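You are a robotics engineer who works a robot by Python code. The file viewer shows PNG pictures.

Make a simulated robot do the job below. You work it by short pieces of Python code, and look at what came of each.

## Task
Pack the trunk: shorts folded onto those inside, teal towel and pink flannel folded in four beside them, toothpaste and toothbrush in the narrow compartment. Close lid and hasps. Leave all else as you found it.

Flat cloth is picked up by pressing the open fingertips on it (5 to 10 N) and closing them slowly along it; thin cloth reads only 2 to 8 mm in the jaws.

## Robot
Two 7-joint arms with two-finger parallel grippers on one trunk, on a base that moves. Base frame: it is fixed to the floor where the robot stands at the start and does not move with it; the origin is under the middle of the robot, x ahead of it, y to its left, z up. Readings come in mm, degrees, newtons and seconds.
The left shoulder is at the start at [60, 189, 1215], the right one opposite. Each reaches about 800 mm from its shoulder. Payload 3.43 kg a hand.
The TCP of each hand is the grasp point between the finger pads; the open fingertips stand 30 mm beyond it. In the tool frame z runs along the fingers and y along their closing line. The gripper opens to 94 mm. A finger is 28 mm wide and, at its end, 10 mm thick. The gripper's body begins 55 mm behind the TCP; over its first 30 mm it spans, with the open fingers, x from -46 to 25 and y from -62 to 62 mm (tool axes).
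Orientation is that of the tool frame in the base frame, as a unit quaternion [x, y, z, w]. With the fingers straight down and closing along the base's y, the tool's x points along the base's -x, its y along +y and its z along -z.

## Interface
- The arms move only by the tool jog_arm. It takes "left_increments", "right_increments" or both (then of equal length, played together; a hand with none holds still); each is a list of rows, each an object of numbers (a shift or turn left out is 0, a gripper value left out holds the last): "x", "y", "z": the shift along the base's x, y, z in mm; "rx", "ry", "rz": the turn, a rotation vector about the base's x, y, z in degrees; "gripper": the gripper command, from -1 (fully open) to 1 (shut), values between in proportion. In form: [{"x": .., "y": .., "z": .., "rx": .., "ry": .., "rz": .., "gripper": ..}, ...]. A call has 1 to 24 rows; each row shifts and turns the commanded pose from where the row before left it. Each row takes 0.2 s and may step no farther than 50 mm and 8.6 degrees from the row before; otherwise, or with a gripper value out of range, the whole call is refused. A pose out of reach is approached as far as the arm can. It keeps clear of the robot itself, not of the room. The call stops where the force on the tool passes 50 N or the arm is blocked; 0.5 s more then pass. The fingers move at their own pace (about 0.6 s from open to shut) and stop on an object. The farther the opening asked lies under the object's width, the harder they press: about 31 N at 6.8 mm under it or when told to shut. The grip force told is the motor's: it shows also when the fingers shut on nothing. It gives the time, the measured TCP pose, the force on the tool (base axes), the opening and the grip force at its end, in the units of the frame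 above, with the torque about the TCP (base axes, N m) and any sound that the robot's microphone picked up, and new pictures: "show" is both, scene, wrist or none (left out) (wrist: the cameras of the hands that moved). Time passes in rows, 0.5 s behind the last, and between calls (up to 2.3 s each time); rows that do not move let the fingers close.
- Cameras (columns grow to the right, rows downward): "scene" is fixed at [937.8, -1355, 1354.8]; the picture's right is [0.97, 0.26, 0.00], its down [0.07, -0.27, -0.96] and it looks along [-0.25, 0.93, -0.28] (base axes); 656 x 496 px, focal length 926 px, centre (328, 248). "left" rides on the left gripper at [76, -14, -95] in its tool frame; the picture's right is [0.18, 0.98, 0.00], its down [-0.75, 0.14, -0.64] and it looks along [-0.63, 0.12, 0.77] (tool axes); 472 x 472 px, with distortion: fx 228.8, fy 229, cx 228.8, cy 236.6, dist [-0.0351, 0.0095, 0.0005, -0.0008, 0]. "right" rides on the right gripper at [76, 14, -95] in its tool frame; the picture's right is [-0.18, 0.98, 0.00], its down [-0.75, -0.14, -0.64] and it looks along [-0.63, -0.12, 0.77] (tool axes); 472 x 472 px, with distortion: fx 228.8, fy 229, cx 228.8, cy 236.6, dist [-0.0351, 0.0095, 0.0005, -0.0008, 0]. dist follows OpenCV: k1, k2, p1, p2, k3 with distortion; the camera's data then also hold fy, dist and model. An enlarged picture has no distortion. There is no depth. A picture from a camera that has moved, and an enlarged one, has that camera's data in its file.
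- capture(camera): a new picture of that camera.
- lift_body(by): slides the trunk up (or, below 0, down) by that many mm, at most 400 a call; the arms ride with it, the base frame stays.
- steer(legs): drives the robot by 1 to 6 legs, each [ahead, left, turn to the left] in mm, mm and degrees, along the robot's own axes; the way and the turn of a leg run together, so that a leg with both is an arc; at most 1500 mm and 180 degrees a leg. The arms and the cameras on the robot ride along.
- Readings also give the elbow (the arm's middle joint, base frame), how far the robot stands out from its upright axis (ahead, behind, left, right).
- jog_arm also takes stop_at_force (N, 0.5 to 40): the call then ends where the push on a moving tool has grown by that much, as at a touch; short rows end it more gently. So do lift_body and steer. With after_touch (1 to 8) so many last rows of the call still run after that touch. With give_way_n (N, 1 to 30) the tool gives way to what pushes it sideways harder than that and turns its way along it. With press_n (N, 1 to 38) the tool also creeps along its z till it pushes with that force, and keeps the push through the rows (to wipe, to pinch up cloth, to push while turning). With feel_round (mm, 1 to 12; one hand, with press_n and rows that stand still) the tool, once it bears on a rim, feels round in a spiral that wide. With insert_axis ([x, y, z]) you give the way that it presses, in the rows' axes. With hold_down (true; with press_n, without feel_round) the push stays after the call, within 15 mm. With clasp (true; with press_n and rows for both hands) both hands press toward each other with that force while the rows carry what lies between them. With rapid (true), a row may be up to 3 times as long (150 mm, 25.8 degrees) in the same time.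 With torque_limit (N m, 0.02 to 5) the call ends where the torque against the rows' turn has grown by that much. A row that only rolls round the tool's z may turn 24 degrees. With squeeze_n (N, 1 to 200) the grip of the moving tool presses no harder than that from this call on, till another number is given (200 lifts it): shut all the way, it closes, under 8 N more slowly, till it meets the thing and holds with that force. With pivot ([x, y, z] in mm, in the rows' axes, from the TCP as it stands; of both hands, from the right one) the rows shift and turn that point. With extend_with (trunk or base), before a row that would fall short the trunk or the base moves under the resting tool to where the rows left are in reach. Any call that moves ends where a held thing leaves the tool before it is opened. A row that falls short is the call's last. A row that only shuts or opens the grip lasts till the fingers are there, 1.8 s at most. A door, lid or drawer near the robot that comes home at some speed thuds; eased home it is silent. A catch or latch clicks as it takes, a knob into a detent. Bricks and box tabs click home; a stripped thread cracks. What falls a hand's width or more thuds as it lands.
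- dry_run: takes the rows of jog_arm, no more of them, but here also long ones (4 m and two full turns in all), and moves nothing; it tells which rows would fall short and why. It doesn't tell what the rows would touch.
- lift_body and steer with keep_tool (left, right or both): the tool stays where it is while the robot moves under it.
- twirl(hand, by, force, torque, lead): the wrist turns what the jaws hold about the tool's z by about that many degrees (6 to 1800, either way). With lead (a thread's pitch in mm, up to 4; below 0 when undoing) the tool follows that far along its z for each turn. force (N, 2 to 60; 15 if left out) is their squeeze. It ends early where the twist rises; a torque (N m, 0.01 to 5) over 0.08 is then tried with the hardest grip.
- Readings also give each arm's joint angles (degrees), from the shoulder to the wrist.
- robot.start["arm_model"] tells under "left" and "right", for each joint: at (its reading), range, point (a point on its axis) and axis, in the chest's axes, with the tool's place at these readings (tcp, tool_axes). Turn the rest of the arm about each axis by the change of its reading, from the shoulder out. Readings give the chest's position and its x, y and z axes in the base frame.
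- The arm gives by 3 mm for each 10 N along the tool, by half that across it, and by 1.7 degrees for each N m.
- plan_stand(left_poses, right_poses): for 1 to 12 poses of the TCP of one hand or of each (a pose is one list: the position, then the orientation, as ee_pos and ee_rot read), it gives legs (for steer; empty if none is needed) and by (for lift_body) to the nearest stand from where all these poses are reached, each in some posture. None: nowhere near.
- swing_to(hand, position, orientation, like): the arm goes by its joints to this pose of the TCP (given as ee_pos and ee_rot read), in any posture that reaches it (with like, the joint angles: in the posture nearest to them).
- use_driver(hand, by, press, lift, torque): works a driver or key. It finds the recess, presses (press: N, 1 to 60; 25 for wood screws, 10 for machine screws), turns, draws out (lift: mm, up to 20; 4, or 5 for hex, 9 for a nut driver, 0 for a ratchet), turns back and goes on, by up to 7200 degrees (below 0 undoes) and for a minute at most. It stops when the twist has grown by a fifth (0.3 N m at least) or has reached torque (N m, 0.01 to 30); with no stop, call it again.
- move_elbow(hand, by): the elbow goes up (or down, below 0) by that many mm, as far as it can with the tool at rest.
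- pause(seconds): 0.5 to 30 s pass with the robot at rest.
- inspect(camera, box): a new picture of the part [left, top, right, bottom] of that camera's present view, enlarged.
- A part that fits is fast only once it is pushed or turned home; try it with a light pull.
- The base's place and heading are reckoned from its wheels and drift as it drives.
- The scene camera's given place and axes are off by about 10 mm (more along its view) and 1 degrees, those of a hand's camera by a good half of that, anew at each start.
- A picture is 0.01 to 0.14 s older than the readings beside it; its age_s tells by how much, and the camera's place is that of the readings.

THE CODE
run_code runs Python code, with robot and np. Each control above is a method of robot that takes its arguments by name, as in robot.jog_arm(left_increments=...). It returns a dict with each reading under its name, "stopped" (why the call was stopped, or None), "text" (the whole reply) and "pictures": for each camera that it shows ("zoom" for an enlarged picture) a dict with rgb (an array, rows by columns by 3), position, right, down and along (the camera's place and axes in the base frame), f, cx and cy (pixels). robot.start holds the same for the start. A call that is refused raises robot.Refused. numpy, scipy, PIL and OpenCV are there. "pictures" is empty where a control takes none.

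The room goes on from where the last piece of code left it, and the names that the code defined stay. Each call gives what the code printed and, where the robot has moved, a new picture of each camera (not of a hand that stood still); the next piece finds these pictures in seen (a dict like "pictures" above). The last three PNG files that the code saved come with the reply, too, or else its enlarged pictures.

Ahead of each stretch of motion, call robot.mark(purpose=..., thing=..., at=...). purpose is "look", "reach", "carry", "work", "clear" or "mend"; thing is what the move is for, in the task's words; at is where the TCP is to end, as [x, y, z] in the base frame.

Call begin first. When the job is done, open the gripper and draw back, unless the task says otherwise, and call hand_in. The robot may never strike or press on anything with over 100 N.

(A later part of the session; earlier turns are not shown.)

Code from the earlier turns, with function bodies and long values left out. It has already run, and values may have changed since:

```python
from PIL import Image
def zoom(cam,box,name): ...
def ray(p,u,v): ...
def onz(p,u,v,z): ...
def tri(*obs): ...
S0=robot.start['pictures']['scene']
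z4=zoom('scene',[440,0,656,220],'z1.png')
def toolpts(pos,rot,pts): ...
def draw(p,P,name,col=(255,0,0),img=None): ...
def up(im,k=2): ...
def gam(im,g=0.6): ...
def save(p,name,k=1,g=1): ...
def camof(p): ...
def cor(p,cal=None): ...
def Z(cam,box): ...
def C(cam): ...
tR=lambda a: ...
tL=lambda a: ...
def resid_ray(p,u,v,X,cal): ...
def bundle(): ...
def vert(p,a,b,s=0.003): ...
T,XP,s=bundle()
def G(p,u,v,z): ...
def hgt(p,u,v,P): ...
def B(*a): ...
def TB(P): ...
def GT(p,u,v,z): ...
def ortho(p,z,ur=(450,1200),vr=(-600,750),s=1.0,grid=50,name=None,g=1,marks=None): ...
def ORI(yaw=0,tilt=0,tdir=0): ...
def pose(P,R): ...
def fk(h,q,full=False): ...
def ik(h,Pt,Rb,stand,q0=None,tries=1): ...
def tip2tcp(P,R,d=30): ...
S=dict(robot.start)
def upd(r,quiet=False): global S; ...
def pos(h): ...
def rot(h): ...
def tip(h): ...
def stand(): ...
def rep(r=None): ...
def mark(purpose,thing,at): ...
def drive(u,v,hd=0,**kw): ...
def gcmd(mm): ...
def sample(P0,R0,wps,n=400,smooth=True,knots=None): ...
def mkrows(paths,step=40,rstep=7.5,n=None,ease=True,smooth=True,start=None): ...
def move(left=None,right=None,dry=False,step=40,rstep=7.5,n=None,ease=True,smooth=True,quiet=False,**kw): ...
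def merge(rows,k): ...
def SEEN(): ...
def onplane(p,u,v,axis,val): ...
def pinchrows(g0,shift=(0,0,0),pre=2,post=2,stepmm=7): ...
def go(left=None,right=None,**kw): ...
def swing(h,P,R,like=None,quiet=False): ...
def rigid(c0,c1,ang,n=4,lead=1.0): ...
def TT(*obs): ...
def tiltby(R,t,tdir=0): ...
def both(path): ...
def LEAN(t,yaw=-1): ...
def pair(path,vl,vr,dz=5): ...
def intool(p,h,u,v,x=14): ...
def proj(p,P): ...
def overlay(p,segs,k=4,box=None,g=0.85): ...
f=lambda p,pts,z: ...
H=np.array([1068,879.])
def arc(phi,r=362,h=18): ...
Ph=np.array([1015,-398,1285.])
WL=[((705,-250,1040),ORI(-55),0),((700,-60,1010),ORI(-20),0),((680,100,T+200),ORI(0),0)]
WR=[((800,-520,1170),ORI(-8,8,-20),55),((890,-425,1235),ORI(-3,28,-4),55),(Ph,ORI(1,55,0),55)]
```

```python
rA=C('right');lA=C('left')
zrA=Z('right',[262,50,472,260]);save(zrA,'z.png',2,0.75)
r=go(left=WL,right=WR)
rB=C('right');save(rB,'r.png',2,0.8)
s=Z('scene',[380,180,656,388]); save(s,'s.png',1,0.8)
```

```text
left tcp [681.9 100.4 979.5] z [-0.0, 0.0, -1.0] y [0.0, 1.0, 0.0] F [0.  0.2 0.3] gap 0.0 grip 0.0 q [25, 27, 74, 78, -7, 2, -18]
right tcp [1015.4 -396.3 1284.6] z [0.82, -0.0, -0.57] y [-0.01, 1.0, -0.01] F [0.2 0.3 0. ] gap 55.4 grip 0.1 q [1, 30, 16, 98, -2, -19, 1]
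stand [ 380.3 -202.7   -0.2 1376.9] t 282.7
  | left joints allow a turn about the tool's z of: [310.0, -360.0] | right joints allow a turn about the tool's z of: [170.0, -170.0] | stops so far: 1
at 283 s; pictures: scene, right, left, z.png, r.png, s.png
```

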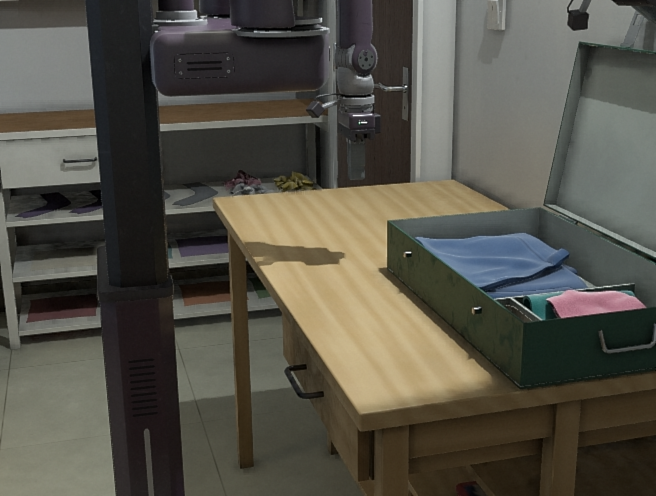

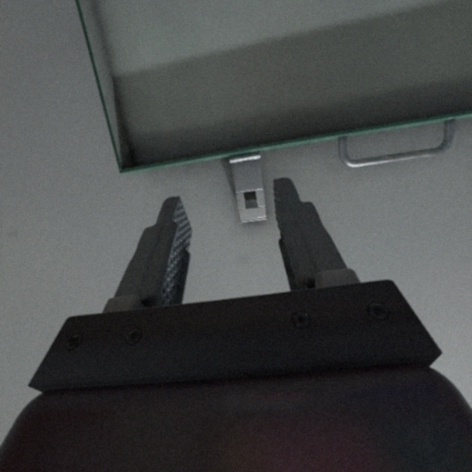

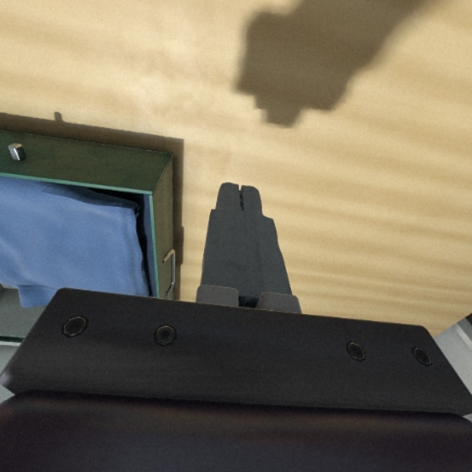

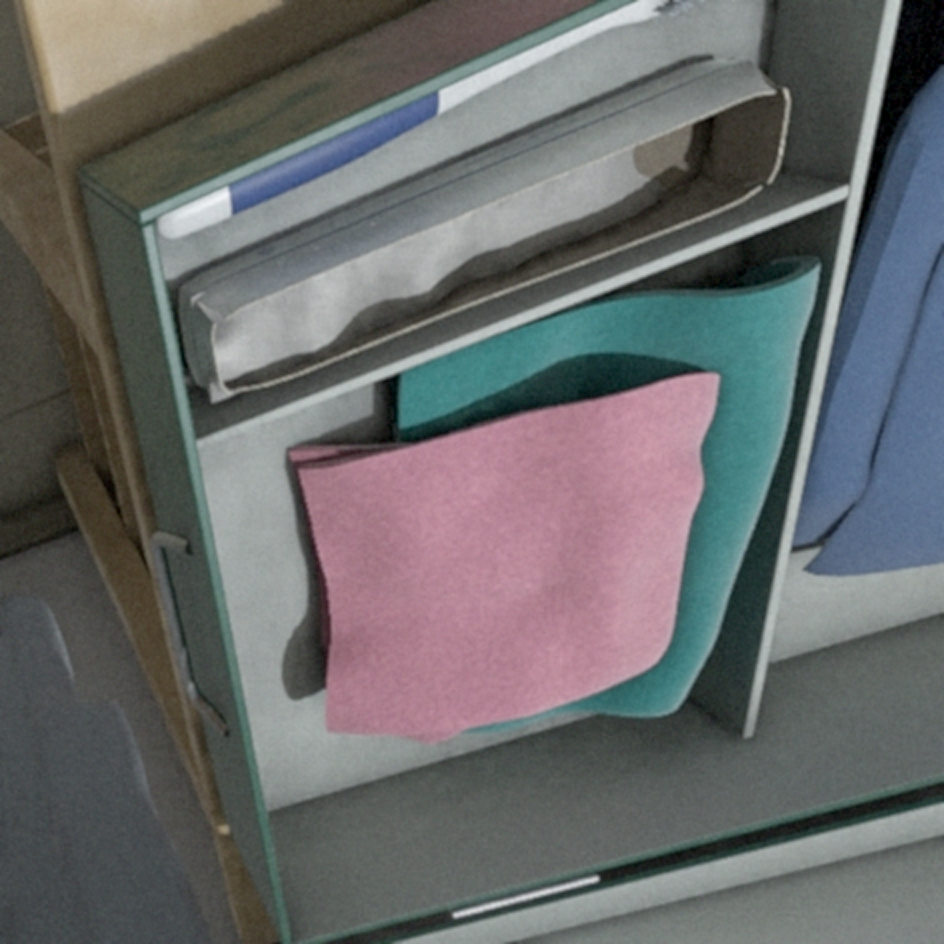

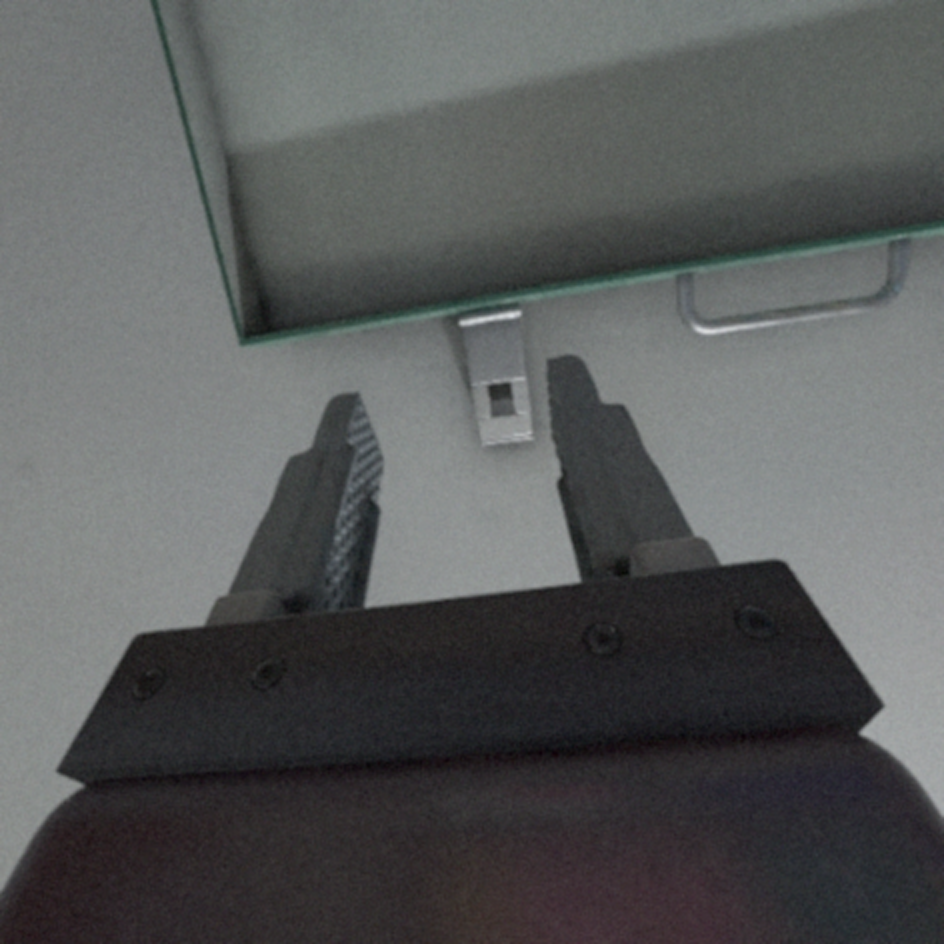

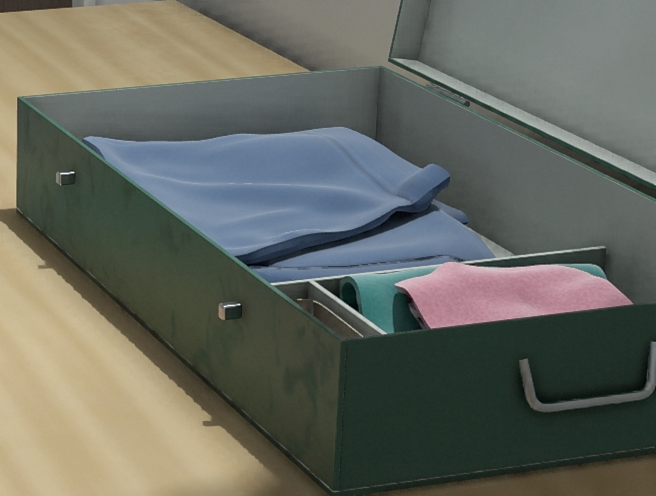

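```python
zB=Z('right',[215,90,472,240]);save(zB,'z.png',2,0.75)
for uu in (1125,1135,1145):
    print(uu,[np.round(onplane(rB,a/2-.25,b/2-.25,0,uu)[1:]).tolist() for a,b in [(242,345),(500,299),(940,226)]])
for uu in (1145,1155):
    print('handle',uu,[np.round(onplane(rB,a/2-.25,b/2-.25,0,uu)[1:]).tolist() for a,b in [(685,280),(687,315),(705,328),(880,303),(898,285),(900,245)]])
    print('barrel',uu,[np.round(onplane(rB,a/2-.25,b/2-.25,0,uu)[1:]).tolist() for a,b in [(459,321),(521,313)]])
save(rA,'a.png',2,0.8)
```

```text
1125 [[-510.0, 1210.0], [-376.0, 1210.0], [-177.0, 1211.0]]
1135 [[-515.0, 1207.0], [-376.0, 1208.0], [-168.0, 1208.0]]
1145 [[-521.0, 1204.0], [-375.0, 1205.0], [-159.0, 1205.0]]
handle 1145 [[-281.0, 1211.0], [-282.0, 1228.0], [-274.0, 1236.0], [-189.0, 1237.0], [-180.0, 1230.0], [-178.0, 1211.0]]
barrel 1145 [[-398.0, 1212.0], [-366.0, 1214.0]]
handle 1155 [[-277.0, 1208.0], [-278.0, 1227.0], [-270.0, 1235.0], [-181.0, 1236.0], [-172.0, 1228.0], [-169.0, 1208.0]]
barrel 1155 [[-399.0, 1210.0], [-365.0, 1211.0]]
at 283 s; pictures: z.png, a.png
```

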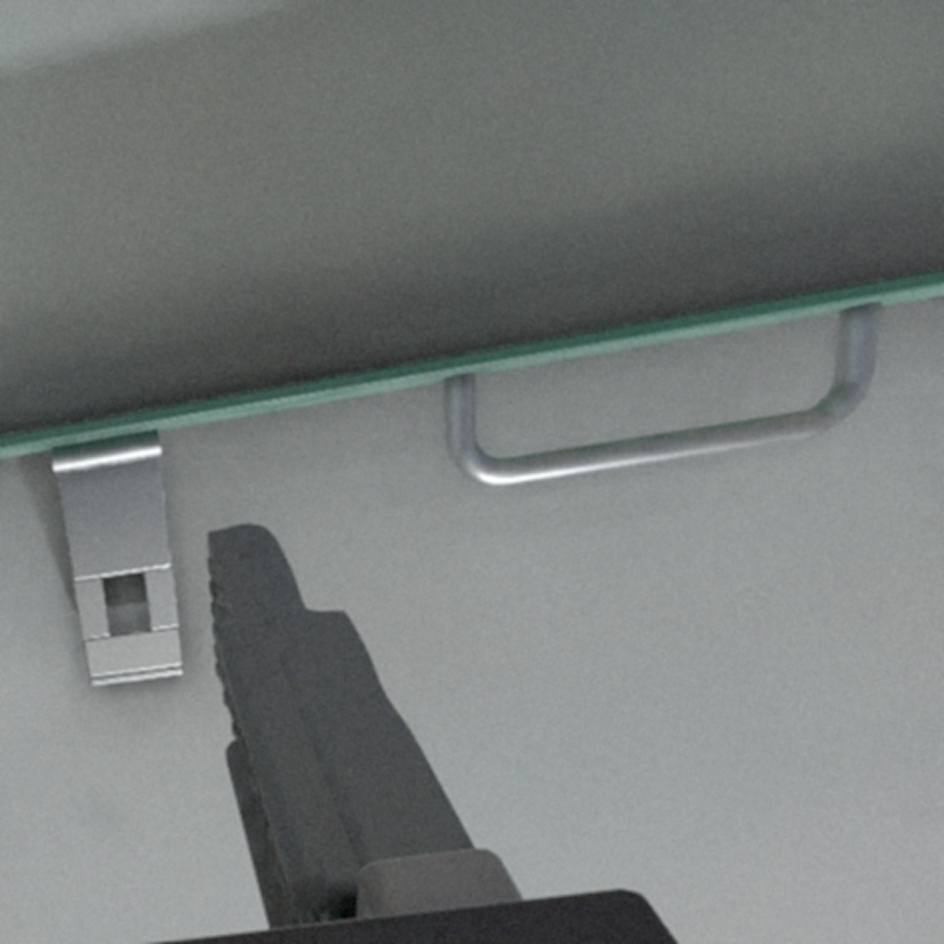

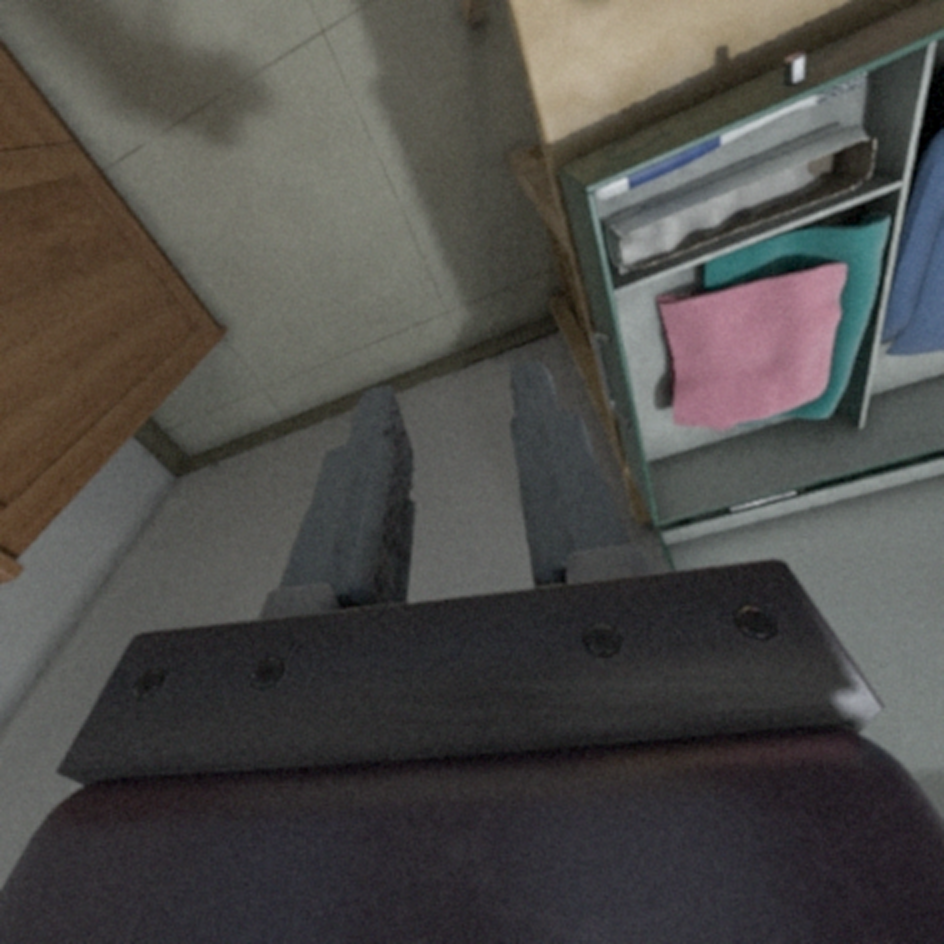

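```python
def HO(t): return ORI(-88.3,t,1.7)
st=tuple(stand())
q=np.array(S['right_joint angles'])
Hh=np.array([1064,879.]);bar=np.array([1148,1237.]);rr=np.linalg.norm(bar-Hh);a0=np.degrees(np.arctan2(bar[1]-Hh[1],-(bar[0]-Hh[0])));print(rr,a0)
for da,t in [(None,60),(0,60),(15,60),(30,58),(45,55),(60,50),(75,45),(90,42),(100,40)]:
    R=HO(t)
    if da is None: P=np.array([1084,-232,1274.])
    else:
        a=np.radians(a0-da);p=Hh+rr*np.array([-np.cos(a),np.sin(a)]);P=tip2tcp((p[0],-230-(1148-p[0])*0.03,p[1]),R,14)
    e,q=ik('right',P,R,st,q);print(da,t,np.round(P),e,q)
move(right=[((1084,-232,1274.),HO(60),30)],dry=True)
```

```text
367.72272162595556 103.2048327323135
None 60 [1084. -232. 1274.] 0.0 [-19.  49.   9.  75.  51. -19.  49.]
0 60 [1136. -230. 1244.] 0.0 [-17.  67.  -2.  61.  70. -14.  28.]
15 60 [1040. -233. 1254.] 0.0 [-20.  42.  16.  84.  38. -26.  64.]
30 58 [ 946. -236. 1238.] 0.0 [-25.  29.  25. 102.  33. -37.  75.]
45 55 [ 859. -239. 1200.] 0.0 [-31.  24.  33. 114.  33. -47.  84.]
60 50 [ 785. -241. 1140.] 0.0 [-38.  27.  41. 117.  34. -55.  94.]
75 45 [ 730. -243. 1063.] 0.0 [-45.  38.  49. 111.  34. -59. 104.]
90 42 [ 697. -244.  973.] 0.0 [-50.  56.  52.  97.  35. -61. 111.]
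100 40 [ 688. -244.  910.] 0.0 [-51.  69.  50.  86.  35. -59. 112.]
dry 14 rows: every row is in reach
at 283 s; pictures: scene
```

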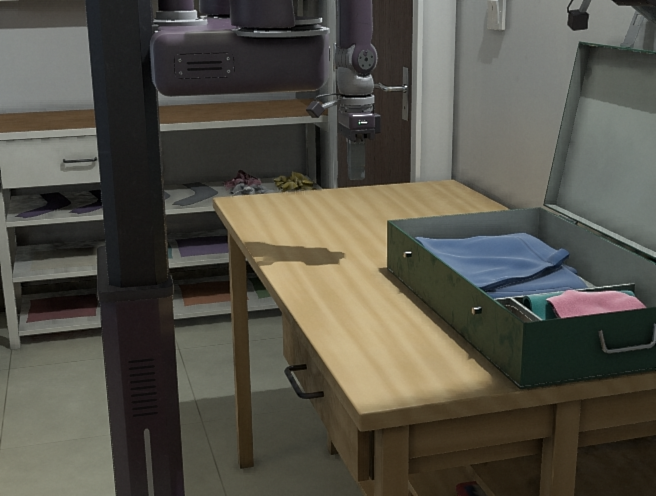

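```python
R=HO(68)
Ppre=tip2tcp((1148,-238,1237),R,14+55)
mark('reach','lid handle',Ppre)
r=go(right=[(Ppre,R,26)],rstep=8)
rC=C('right');save(rC,'r.png',2,0.8)
s=Z('scene',[546,0,656,83]); save(s,'s.png',1,0.7)
```

```text
left tcp [682.  101.1 979.2] z [-0.0, 0.0, -1.0] y [0.0, 1.0, 0.0] F [-0.   0.4  0.1] gap 0.0 grip 0.1 q [25, 27, 74, 78, -7, 2, -18]
right tcp [1084.5 -240.1 1263.6] z [0.93, 0.02, -0.38] y [0.38, 0.02, 0.93] F [ 0.1  0.4 -0.1] gap 26.4 grip 0.0 q [-18, 48, 15, 77, 31, -31, 69]
stand [ 380.3 -202.7   -0.2 1377. ] t 286.4
  | right joints allow a turn about the tool's z of: [160.0, -240.0] | stops so far: 1
at 286 s; pictures: scene, right, r.png, s.png
```

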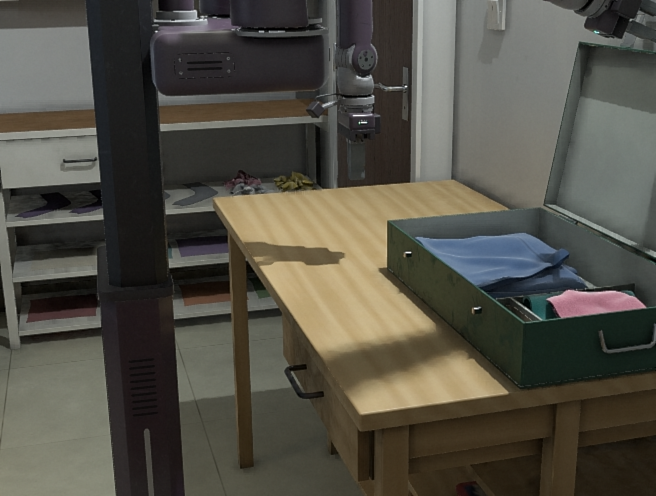

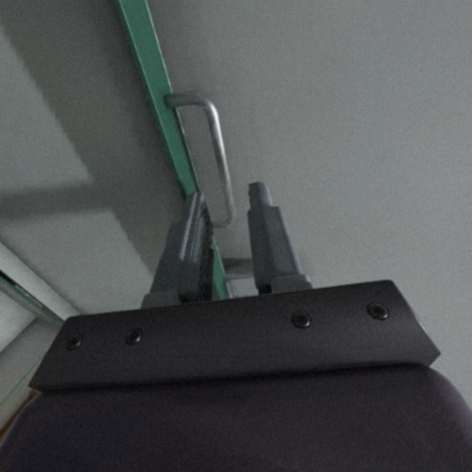

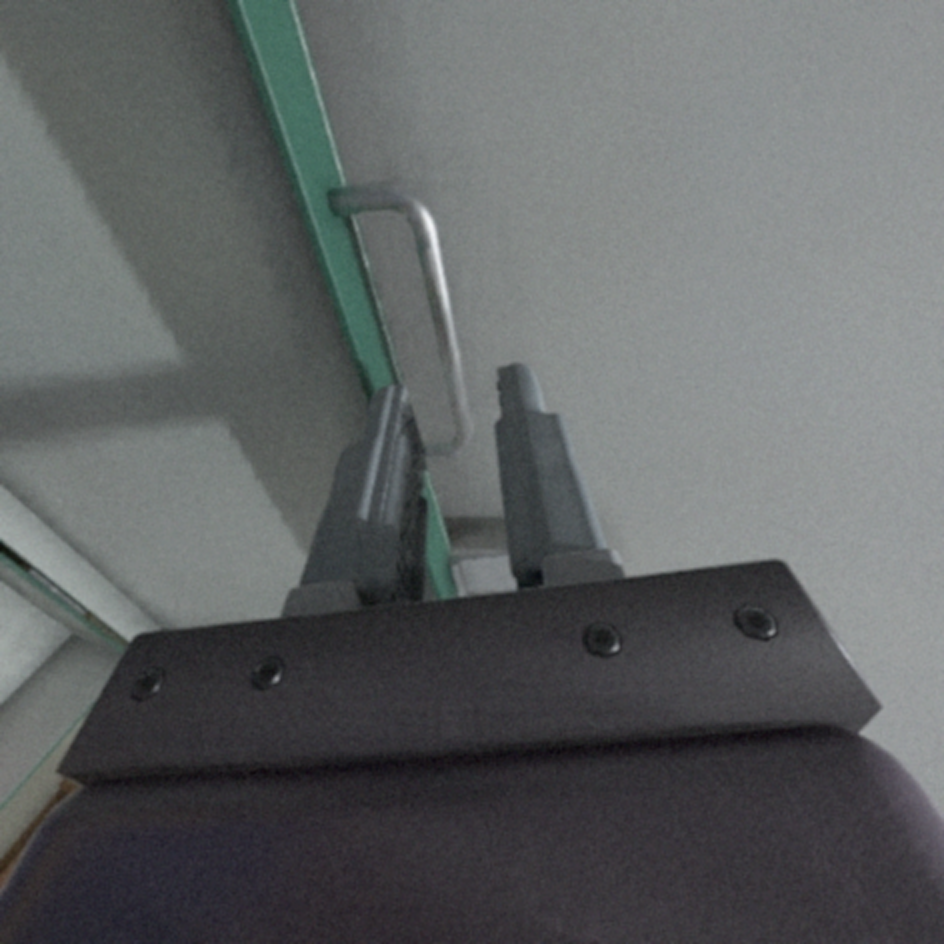

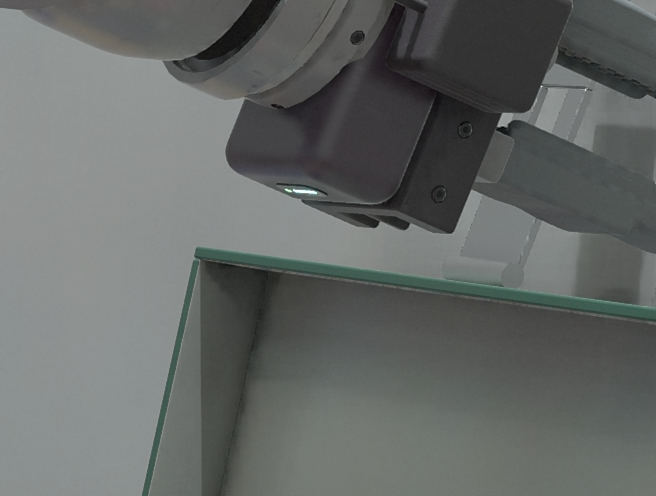

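```python
h=lambda a,b:(a/2-.25,b/2-.25)
def T3(*obs):
    X,r=tri(*[(cor(p),u,v) for p,u,v in obs]);return np.round(TB(X),1),np.round(r,1)
# corners of the handle (intersection of leg and bar centre lines) and leg feet
print('corner L',T3((zB,*h(855,412)),(rC,*h(420,200))))
print('corner R',T3((zB,*h(462,478)),(rC,*h(466,446))))
print('foot L',T3((zB,*h(862,312)),(rC,*h(335,203))))
for a,b in [(420,200),(466,446),(335,203)]:
    o,d=ray(cor(rC),*h(a,b));print(np.round(TB(o)),np.round(TB(d),3))
for u,v in [(402,388),(498,370)]: print('tip',intool(rC,'right',*h(u,v)))
print('rim',[np.round(onplane(rC,*h(a,b),2,1206)) for a,b in [(238,0),(363,380)]],'back edge',[np.round(onplane(rC,*h(a,b),2,1200)) for a,b in [(290,0),(395,375)]])
# trunk front and hinge in the present frame
print('staple R',np.round(GT(rA,*h(795,68),T+72)),'front rim',f(rA,[(590,190),(940,38)],100),'back rim',f(rA,[(662,530),(940,452)],100),'hinge',f(rA,[(762,501)],100))
lB=C('left');save(lB,'l.png',2,0.8)
```

```text
corner L (array([1142.7, -183.2, 1237.5]), array([1.6, 1.6]))
corner R (array([1150.8, -280.3, 1234.5]), array([0.7, 0.7]))
foot L (array([1140.3, -180.8, 1211. ]), array([0.1, 0.1]))
[1004. -166. 1311.] [ 0.9 -0.1 -0.5]
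[1004. -166. 1311.] [ 0.7 -0.6 -0.4]
[1004. -166. 1311.] [ 0.8 -0.1 -0.6]
tip [ 14.  -13.   28.2]
tip [14.  15.2 28.9]
rim [array([1132., -134., 1206.]), array([1132., -239., 1206.])] back edge [array([1162., -130., 1200.]), array([1162., -252., 1200.])]
staple R [ 734. -395.  851.] front rim [[748.5, -528.6], [744.5, -338.5]] back rim [[1082.8, -515.6], [1071.4, -259.8]] hinge [[1076.9, -416.5]]
at 286 s; pictures: l.png
```

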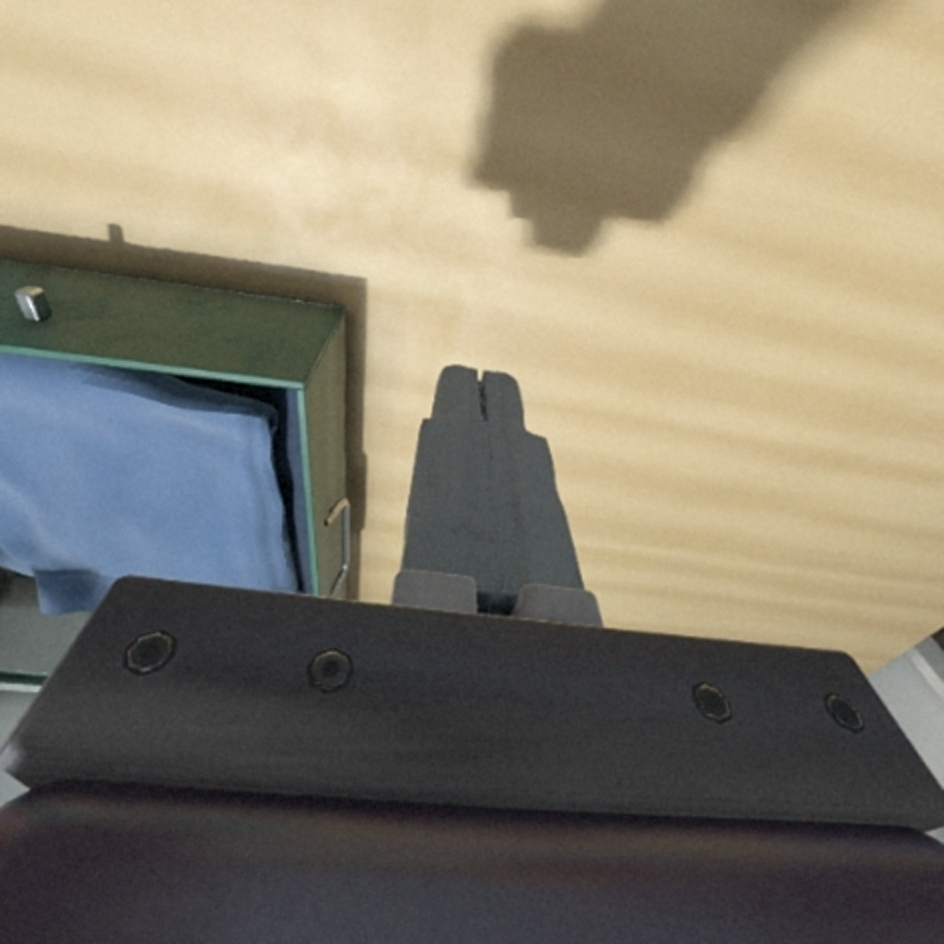

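```python
print('left front corner',f(lB,[(303,385),(5,347)],100),'staple L',np.round(GT(lB,*h(30,303),T+72)))
R=HO(68)
Pg=tip2tcp((1147,-238,1236),R,13)
mark('reach','lid handle',Pg)
r=go(right=[(tip2tcp((1147,-238,1236),R,42),R)],n=2,quiet=True)
r=go(right=[(Pg,R)],n=3,stop_at_force=4)
rD=C('right');save(rD,'r.png',2,0.8)
```

```text
left front corner [[725.5, 32.4], [728.7, -96.1]] staple L [ 720. -101.  851.]
left tcp [681.7 101.1 979.3] z [-0.0, 0.0, -1.0] y [0.0, 1.0, 0.0] F [-0.1  0.   0.1] gap 0.0 grip 0.1 q [25, 27, 74, 78, -7, 2, -18]
right tcp [1133.4 -237.9 1241.1] z [0.93, 0.03, -0.37] y [0.37, 0.01, 0.93] F [-0.5 -0.2  1. ] gap 26.1 grip 0.2 q [-16, 61, 9, 63, 35, -24, 63]
stand [ 380.3 -202.7   -0.2 1377. ] t 288.8
  | right joints allow a turn about the tool's z of: [170.0, -230.0] | stops so far: 1
at 289 s; pictures: scene, right, r.png
```

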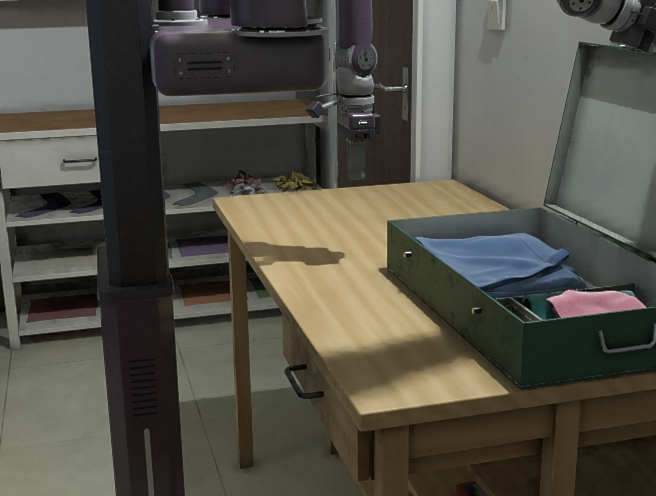

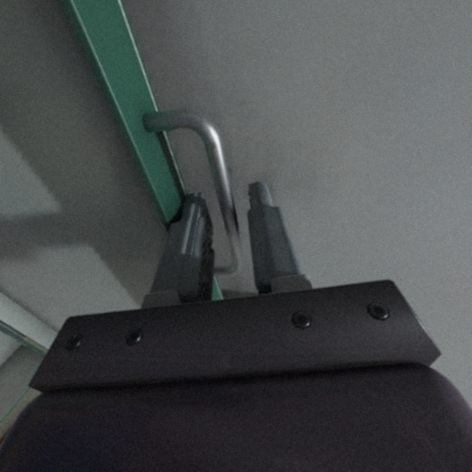

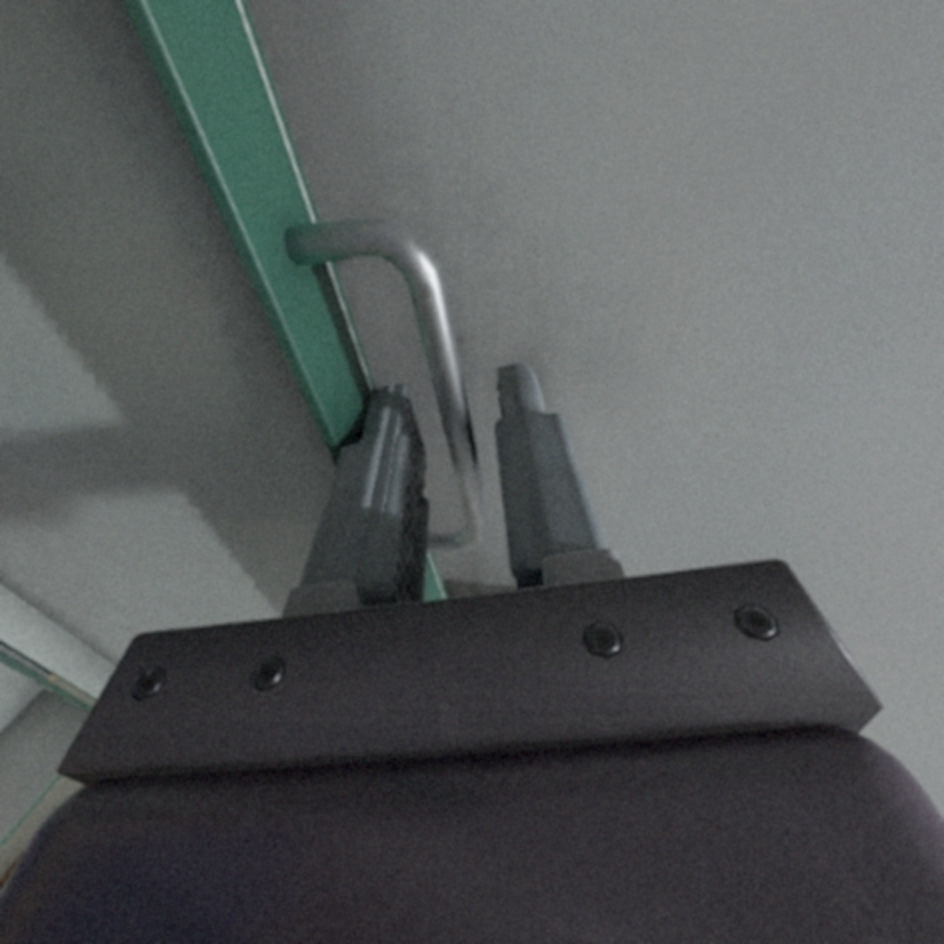

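```python
for nm,a,b,c in [('corner L',(855,412),(420,200),(416,243)),('corner R',(462,478),(466,446),(478,541)),('foot L',(862,312),(335,203),(292,245))]:
    X,e=T3((rC,*h(*b)),(rD,*h(*c)));X2,e2=T3((zB,*h(*a)),(rC,*h(*b)),(rD,*h(*c)))
    print(nm,X,e,X2,e2,'tool',np.round(rot('right').inv().apply(B(X-pos('right'))),1),np.round(rot('right').inv().apply(B(X2-pos('right'))),1))
zD=Z('right',[150,90,330,270]);save(zD,'z.png',2,0.75)
```

```text
corner L [1157.1 -185.5 1231.7] [0.1 0.1] [1143.5 -182.9 1237.8] [2.1 1.2 1.1] tool [51.7  0.7 26.9] [54.7  1.3 12.1]
corner R [1149.5 -279.3 1234.5] [0.1 0.1] [1150.6 -280.3 1234.4] [0.8 0.5 0.4] tool [-41.9  -0.6  16.3] [-42.9  -0.3  17.3]
foot L [1140.4 -180.1 1210.4] [0.7 0.7] [1140.6 -180.2 1210.6] [0.5 0.6 0.9] tool [ 57.6 -25.2  19.5] [ 57.5 -24.9  19.7]
at 289 s; pictures: z.png
```

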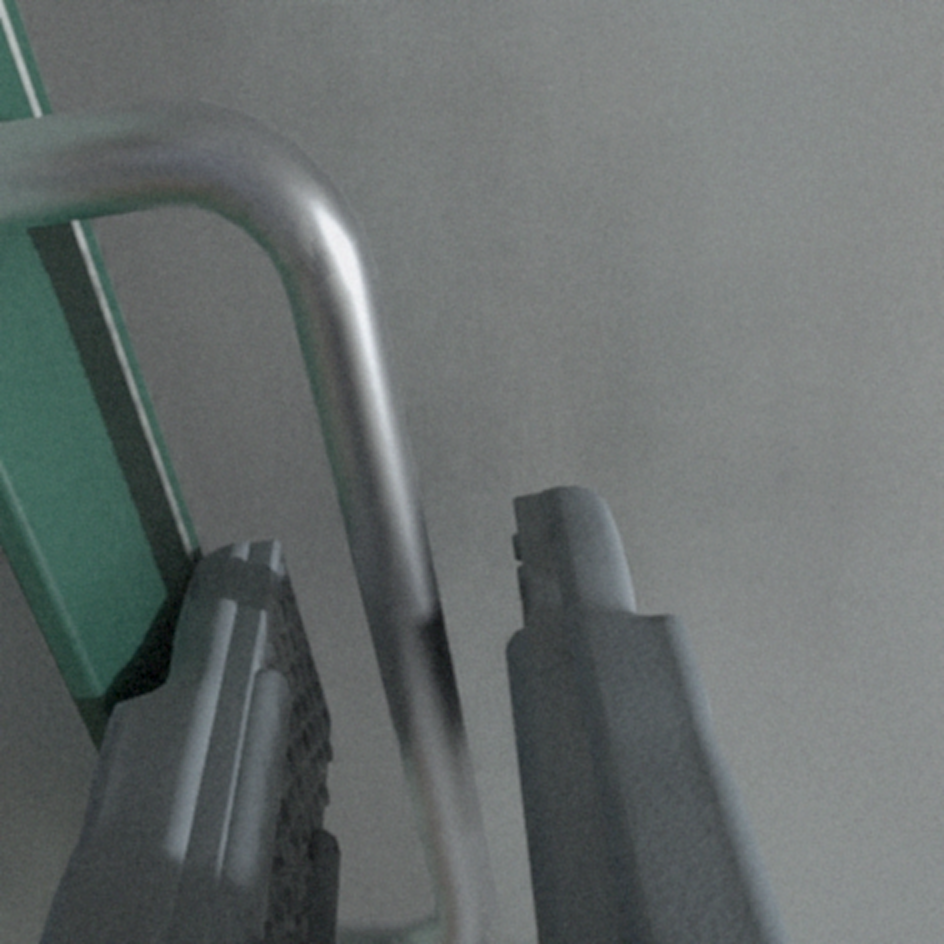

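```python
d=rot('right').apply([0,0,4.])
r=upd(robot.jog_arm(right_increments=[{'x':float(d[0]),'y':float(d[1]),'z':float(d[2])},{'gripper':1.0},{},{},{},{}],squeeze_n=30))
YAWT=1.7
eu=np.array([np.cos(np.radians(YAWT)),np.sin(np.radians(YAWT)),0]);ev=np.array([-eu[1],eu[0],0]);ez=np.array([0,0,1.])
DB=12.
def barpos(): return pos('right')+DB*TB(rot('right').apply([0,0,1]))
b0=barpos();print(b0)
HG=np.array([1067,-238-(b0[0]-1067)*0.0297,884.]);HG[1]=b0[1]-(b0[0]-1067)*np.tan(np.radians(YAWT))
def polar(P):
    d=P-HG;return np.hypot(d@eu,d@ez),np.degrees(np.arctan2(d@ez,-(d@eu))),d@ev
def arcpt(r,a,w=0): a=np.radians(a);return HG+r*(-np.cos(a)*eu+np.sin(a)*ez)+w*ev
def tsched(a): return float(np.interp(a,[0,30,60,85,105],[42,48,58,66,68]))
def arcway(a1,r1=None,k=None):
    r0,a0,w=polar(barpos());r1=r0 if r1 is None else r1
    k=k or max(2,int(abs(a1-a0)/5))
    W=[]
    for s_ in np.linspace(0,1,k+1)[1:]:
        a=a0+(a1-a0)*s_;R=HO(tsched(a));W.append((tip2tcp(arcpt(r0+(r1-r0)*s_,a,w),R,DB),R))
    return W
def lidrep():
    r0,a0,w=polar(barpos());F=TB(S['right_contact_force']);a=np.radians(a0)
    er=-np.cos(a)*eu+np.sin(a)*ez;et=np.sin(a)*eu+np.cos(a)*ez
    print('r %.1f a %.1f w %.1f | Fr %.1f Ft(open+) %.1f Fv %.1f'%(r0,a0,w,F@er,F@et,F@ev),'M',np.round(TB(np.array(S['right_moment'])*100)/100,2),'gap',S['right_finger_gap'])
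lidrep()
move(right=arcway(1.5),dry=True)
rE=C('right');save(rE,'r.png',2,0.8)
```

```text
left tcp [681.1 100.7 979.8] z [0.0, 0.0, -1.0] y [0.0, 1.0, 0.0] F [0.1 0.5 0.2] gap 0.0 grip 0.0 q [25, 27, 74, 77, -7, 2, -18]
right tcp [1136.6 -238.  1239.8] z [0.93, 0.03, -0.37] y [0.37, -0.01, 0.93] F [-9.3 -0.7  3.6] gap 7.6 grip 30.7 q [-16, 62, 9, 61, 34, -23, 64]
stand [ 380.3 -202.7   -0.2 1377.1] t 290.9
  | right joints allow a turn about the tool's z of: [170.0, -230.0] | stops so far: 1
[1147.8 -237.6 1235.3]
r 360.5 a 103.0 w -0.0 | Fr 1.4 Ft(open+) -9.9 Fv -0.4 M [ 0.6 -0.  -0.2] gap 7.6
dry 17 rows: every row is in reach
at 291 s; pictures: scene, right, r.png
```

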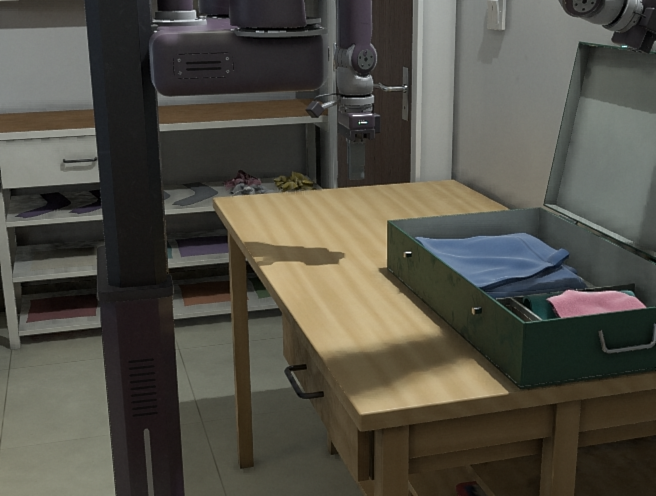

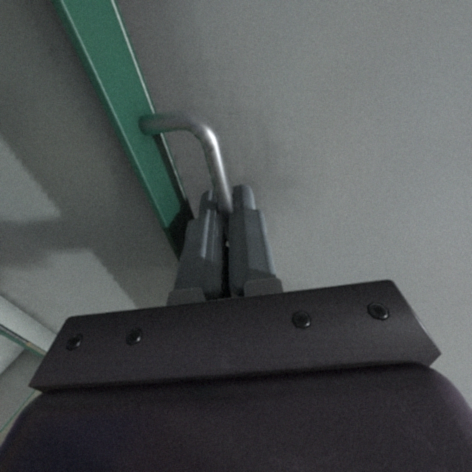

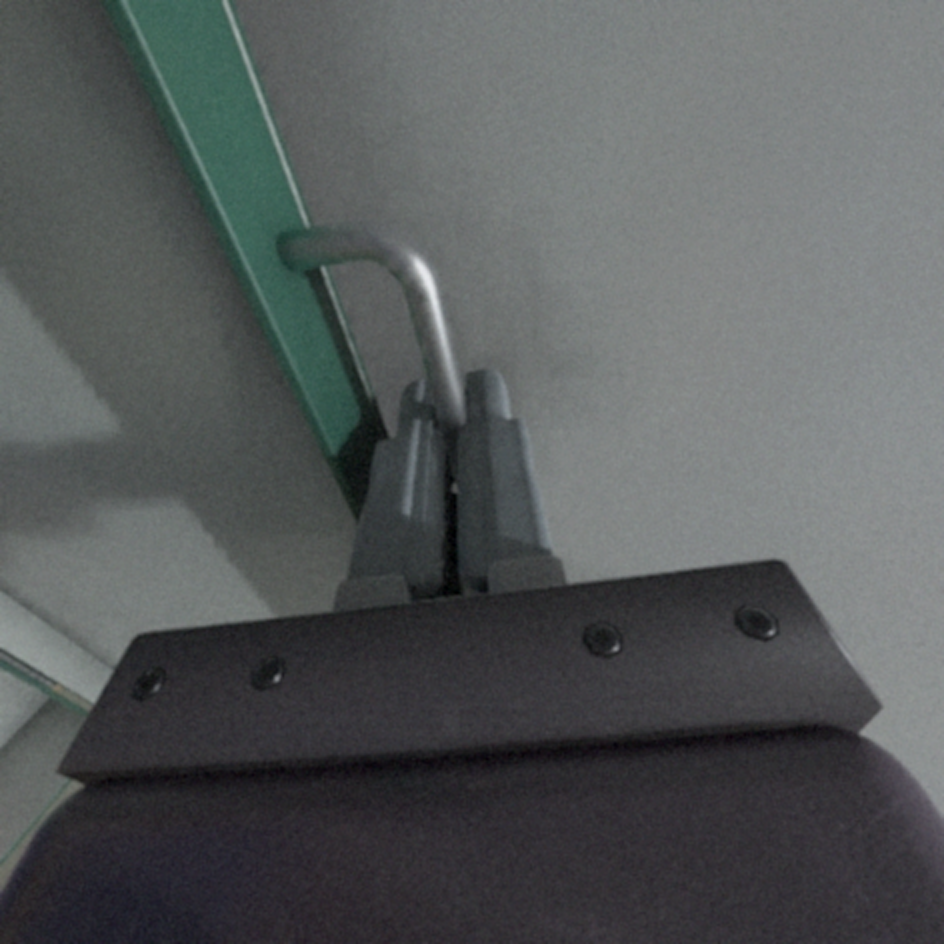

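```python
W=arcway(74)
mark('work','lid',arcway(1.5)[-1][0])
r=go(right=W,step=24,quiet=True)
rep(r);lidrep()
rF=C('right');save(rF,'r.png',2,0.8)
s=Z('scene',[480,0,656,133]); save(s,'s.png',1,0.75)
```

```text
left tcp [681.6  99.3 980.1] z [-0.0, 0.0, -1.0] y [0.0, 1.0, 0.0] F [0.  0.  0.3] gap 0.0 grip 0.0 q [25, 27, 74, 77, -7, 2, -18]
right tcp [ 959.1 -246.4 1234.5] z [0.89, 0.03, -0.46] y [0.46, 0.0, 0.89] F [ 0.3 -5.4 -2.3] gap 7.6 grip 31.0 q [-23, 30, 28, 100, 28, -43, 80]
stand [ 380.3 -202.7   -0.2 1377. ] t 293.1
  | right joints allow a turn about the tool's z of: [100.0, -250.0] | stops so far: 1
r 358.5 a 74.2 w -3.2 | Fr -2.3 Ft(open+) -0.5 Fv -5.4 M [ 0.8 -0.  -0.2] gap 7.6
at 293 s; pictures: scene, right, r.png, s.png
```

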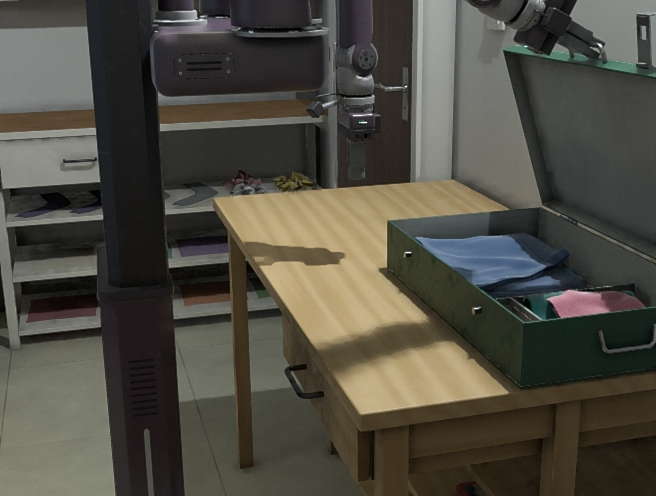

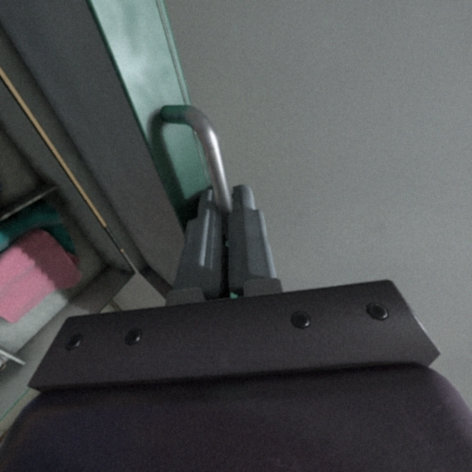

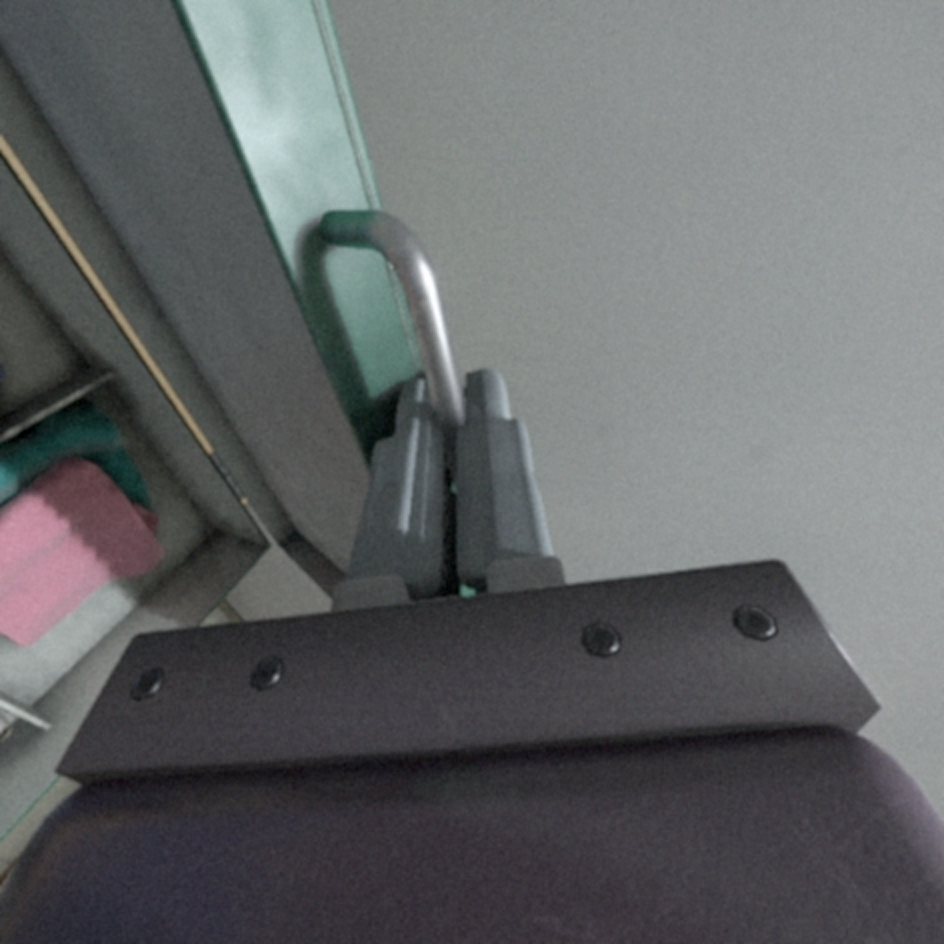

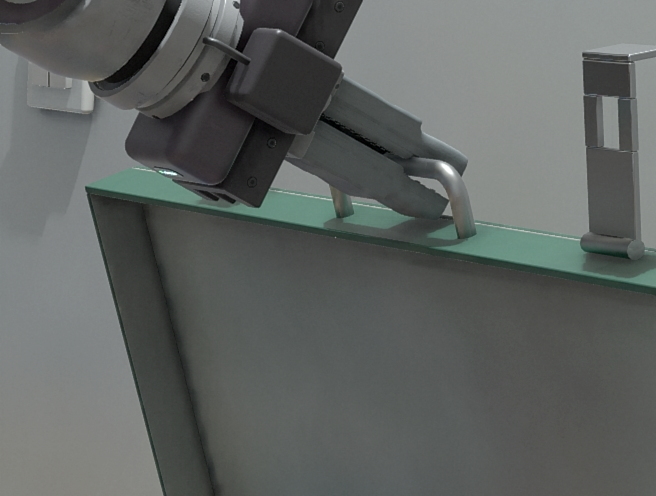

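```python
rep();lidrep()
def arcway(a1,dr=0,dw=0,k=None):
    r0,a0,w=polar(barpos())
    k=k or max(2,int(abs(a1-a0)/5))
    W=[]
    for s_ in np.linspace(0,1,k+1)[1:]:
        a=a0+(a1-a0)*s_;R=HO(tsched(a));W.append((tip2tcp(arcpt(r0+dr*s_,a,w+dw*s_),R,DB),R))
    return W
a_now=polar(barpos())[1]
if a_now>60:
    mark('work','lid',arcway(1.5)[-1][0])
    r=go(right=arcway(36,dr=-1,dw=-3.5),step=24,quiet=True)
    rep(r);lidrep()
rF=C('right');save(rF,'r.png',2,0.8)
s=Z('scene',[380,40,656,248]); save(s,'s.png',1,0.75)
```

```text
left tcp [681.6  99.3 980.1] z [-0.0, 0.0, -1.0] y [0.0, 1.0, 0.0] F [0.  0.  0.3] gap 0.0 grip 0.0 q [25, 27, 74, 77, -7, 2, -18]
right tcp [ 959.1 -246.4 1234.5] z [0.89, 0.03, -0.46] y [0.46, 0.0, 0.89] F [ 0.3 -5.4 -2.3] gap 7.6 grip 31.0 q [-23, 30, 28, 100, 28, -43, 80]
stand [ 380.3 -202.7   -0.2 1377. ] t 293.1
r 358.5 a 74.2 w -3.2 | Fr -2.3 Ft(open+) -0.5 Fv -5.4 M [ 0.8 -0.  -0.2] gap 7.6
left tcp [681.7 100.3 979.6] z [-0.0, 0.0, -1.0] y [0.0, 1.0, 0.0] F [ 0.  -0.1  0.3] gap 0.0 grip 0.0 q [25, 28, 75, 76, -6, 2, -19]
right tcp [ 768.4 -254.  1101.3] z [0.77, 0.02, -0.64] y [0.64, 0.02, 0.77] F [-1.7 -4.2 -2. ] gap 7.9 grip 30.8 q [-38, 33, 48, 114, 30, -62, 99]
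stand [ 380.3 -202.7   -0.2 1381. ] t 295.7
  | right joints allow a turn about the tool's z of: [80.0, -270.0] | stops so far: 1
r 357.5 a 35.9 w -5.1 | Fr 0.3 Ft(open+) -2.7 Fv -4.2 M [ 0.8 -0.  -0.3] gap 7.9
at 296 s; pictures: scene, right, r.png, s.png
```

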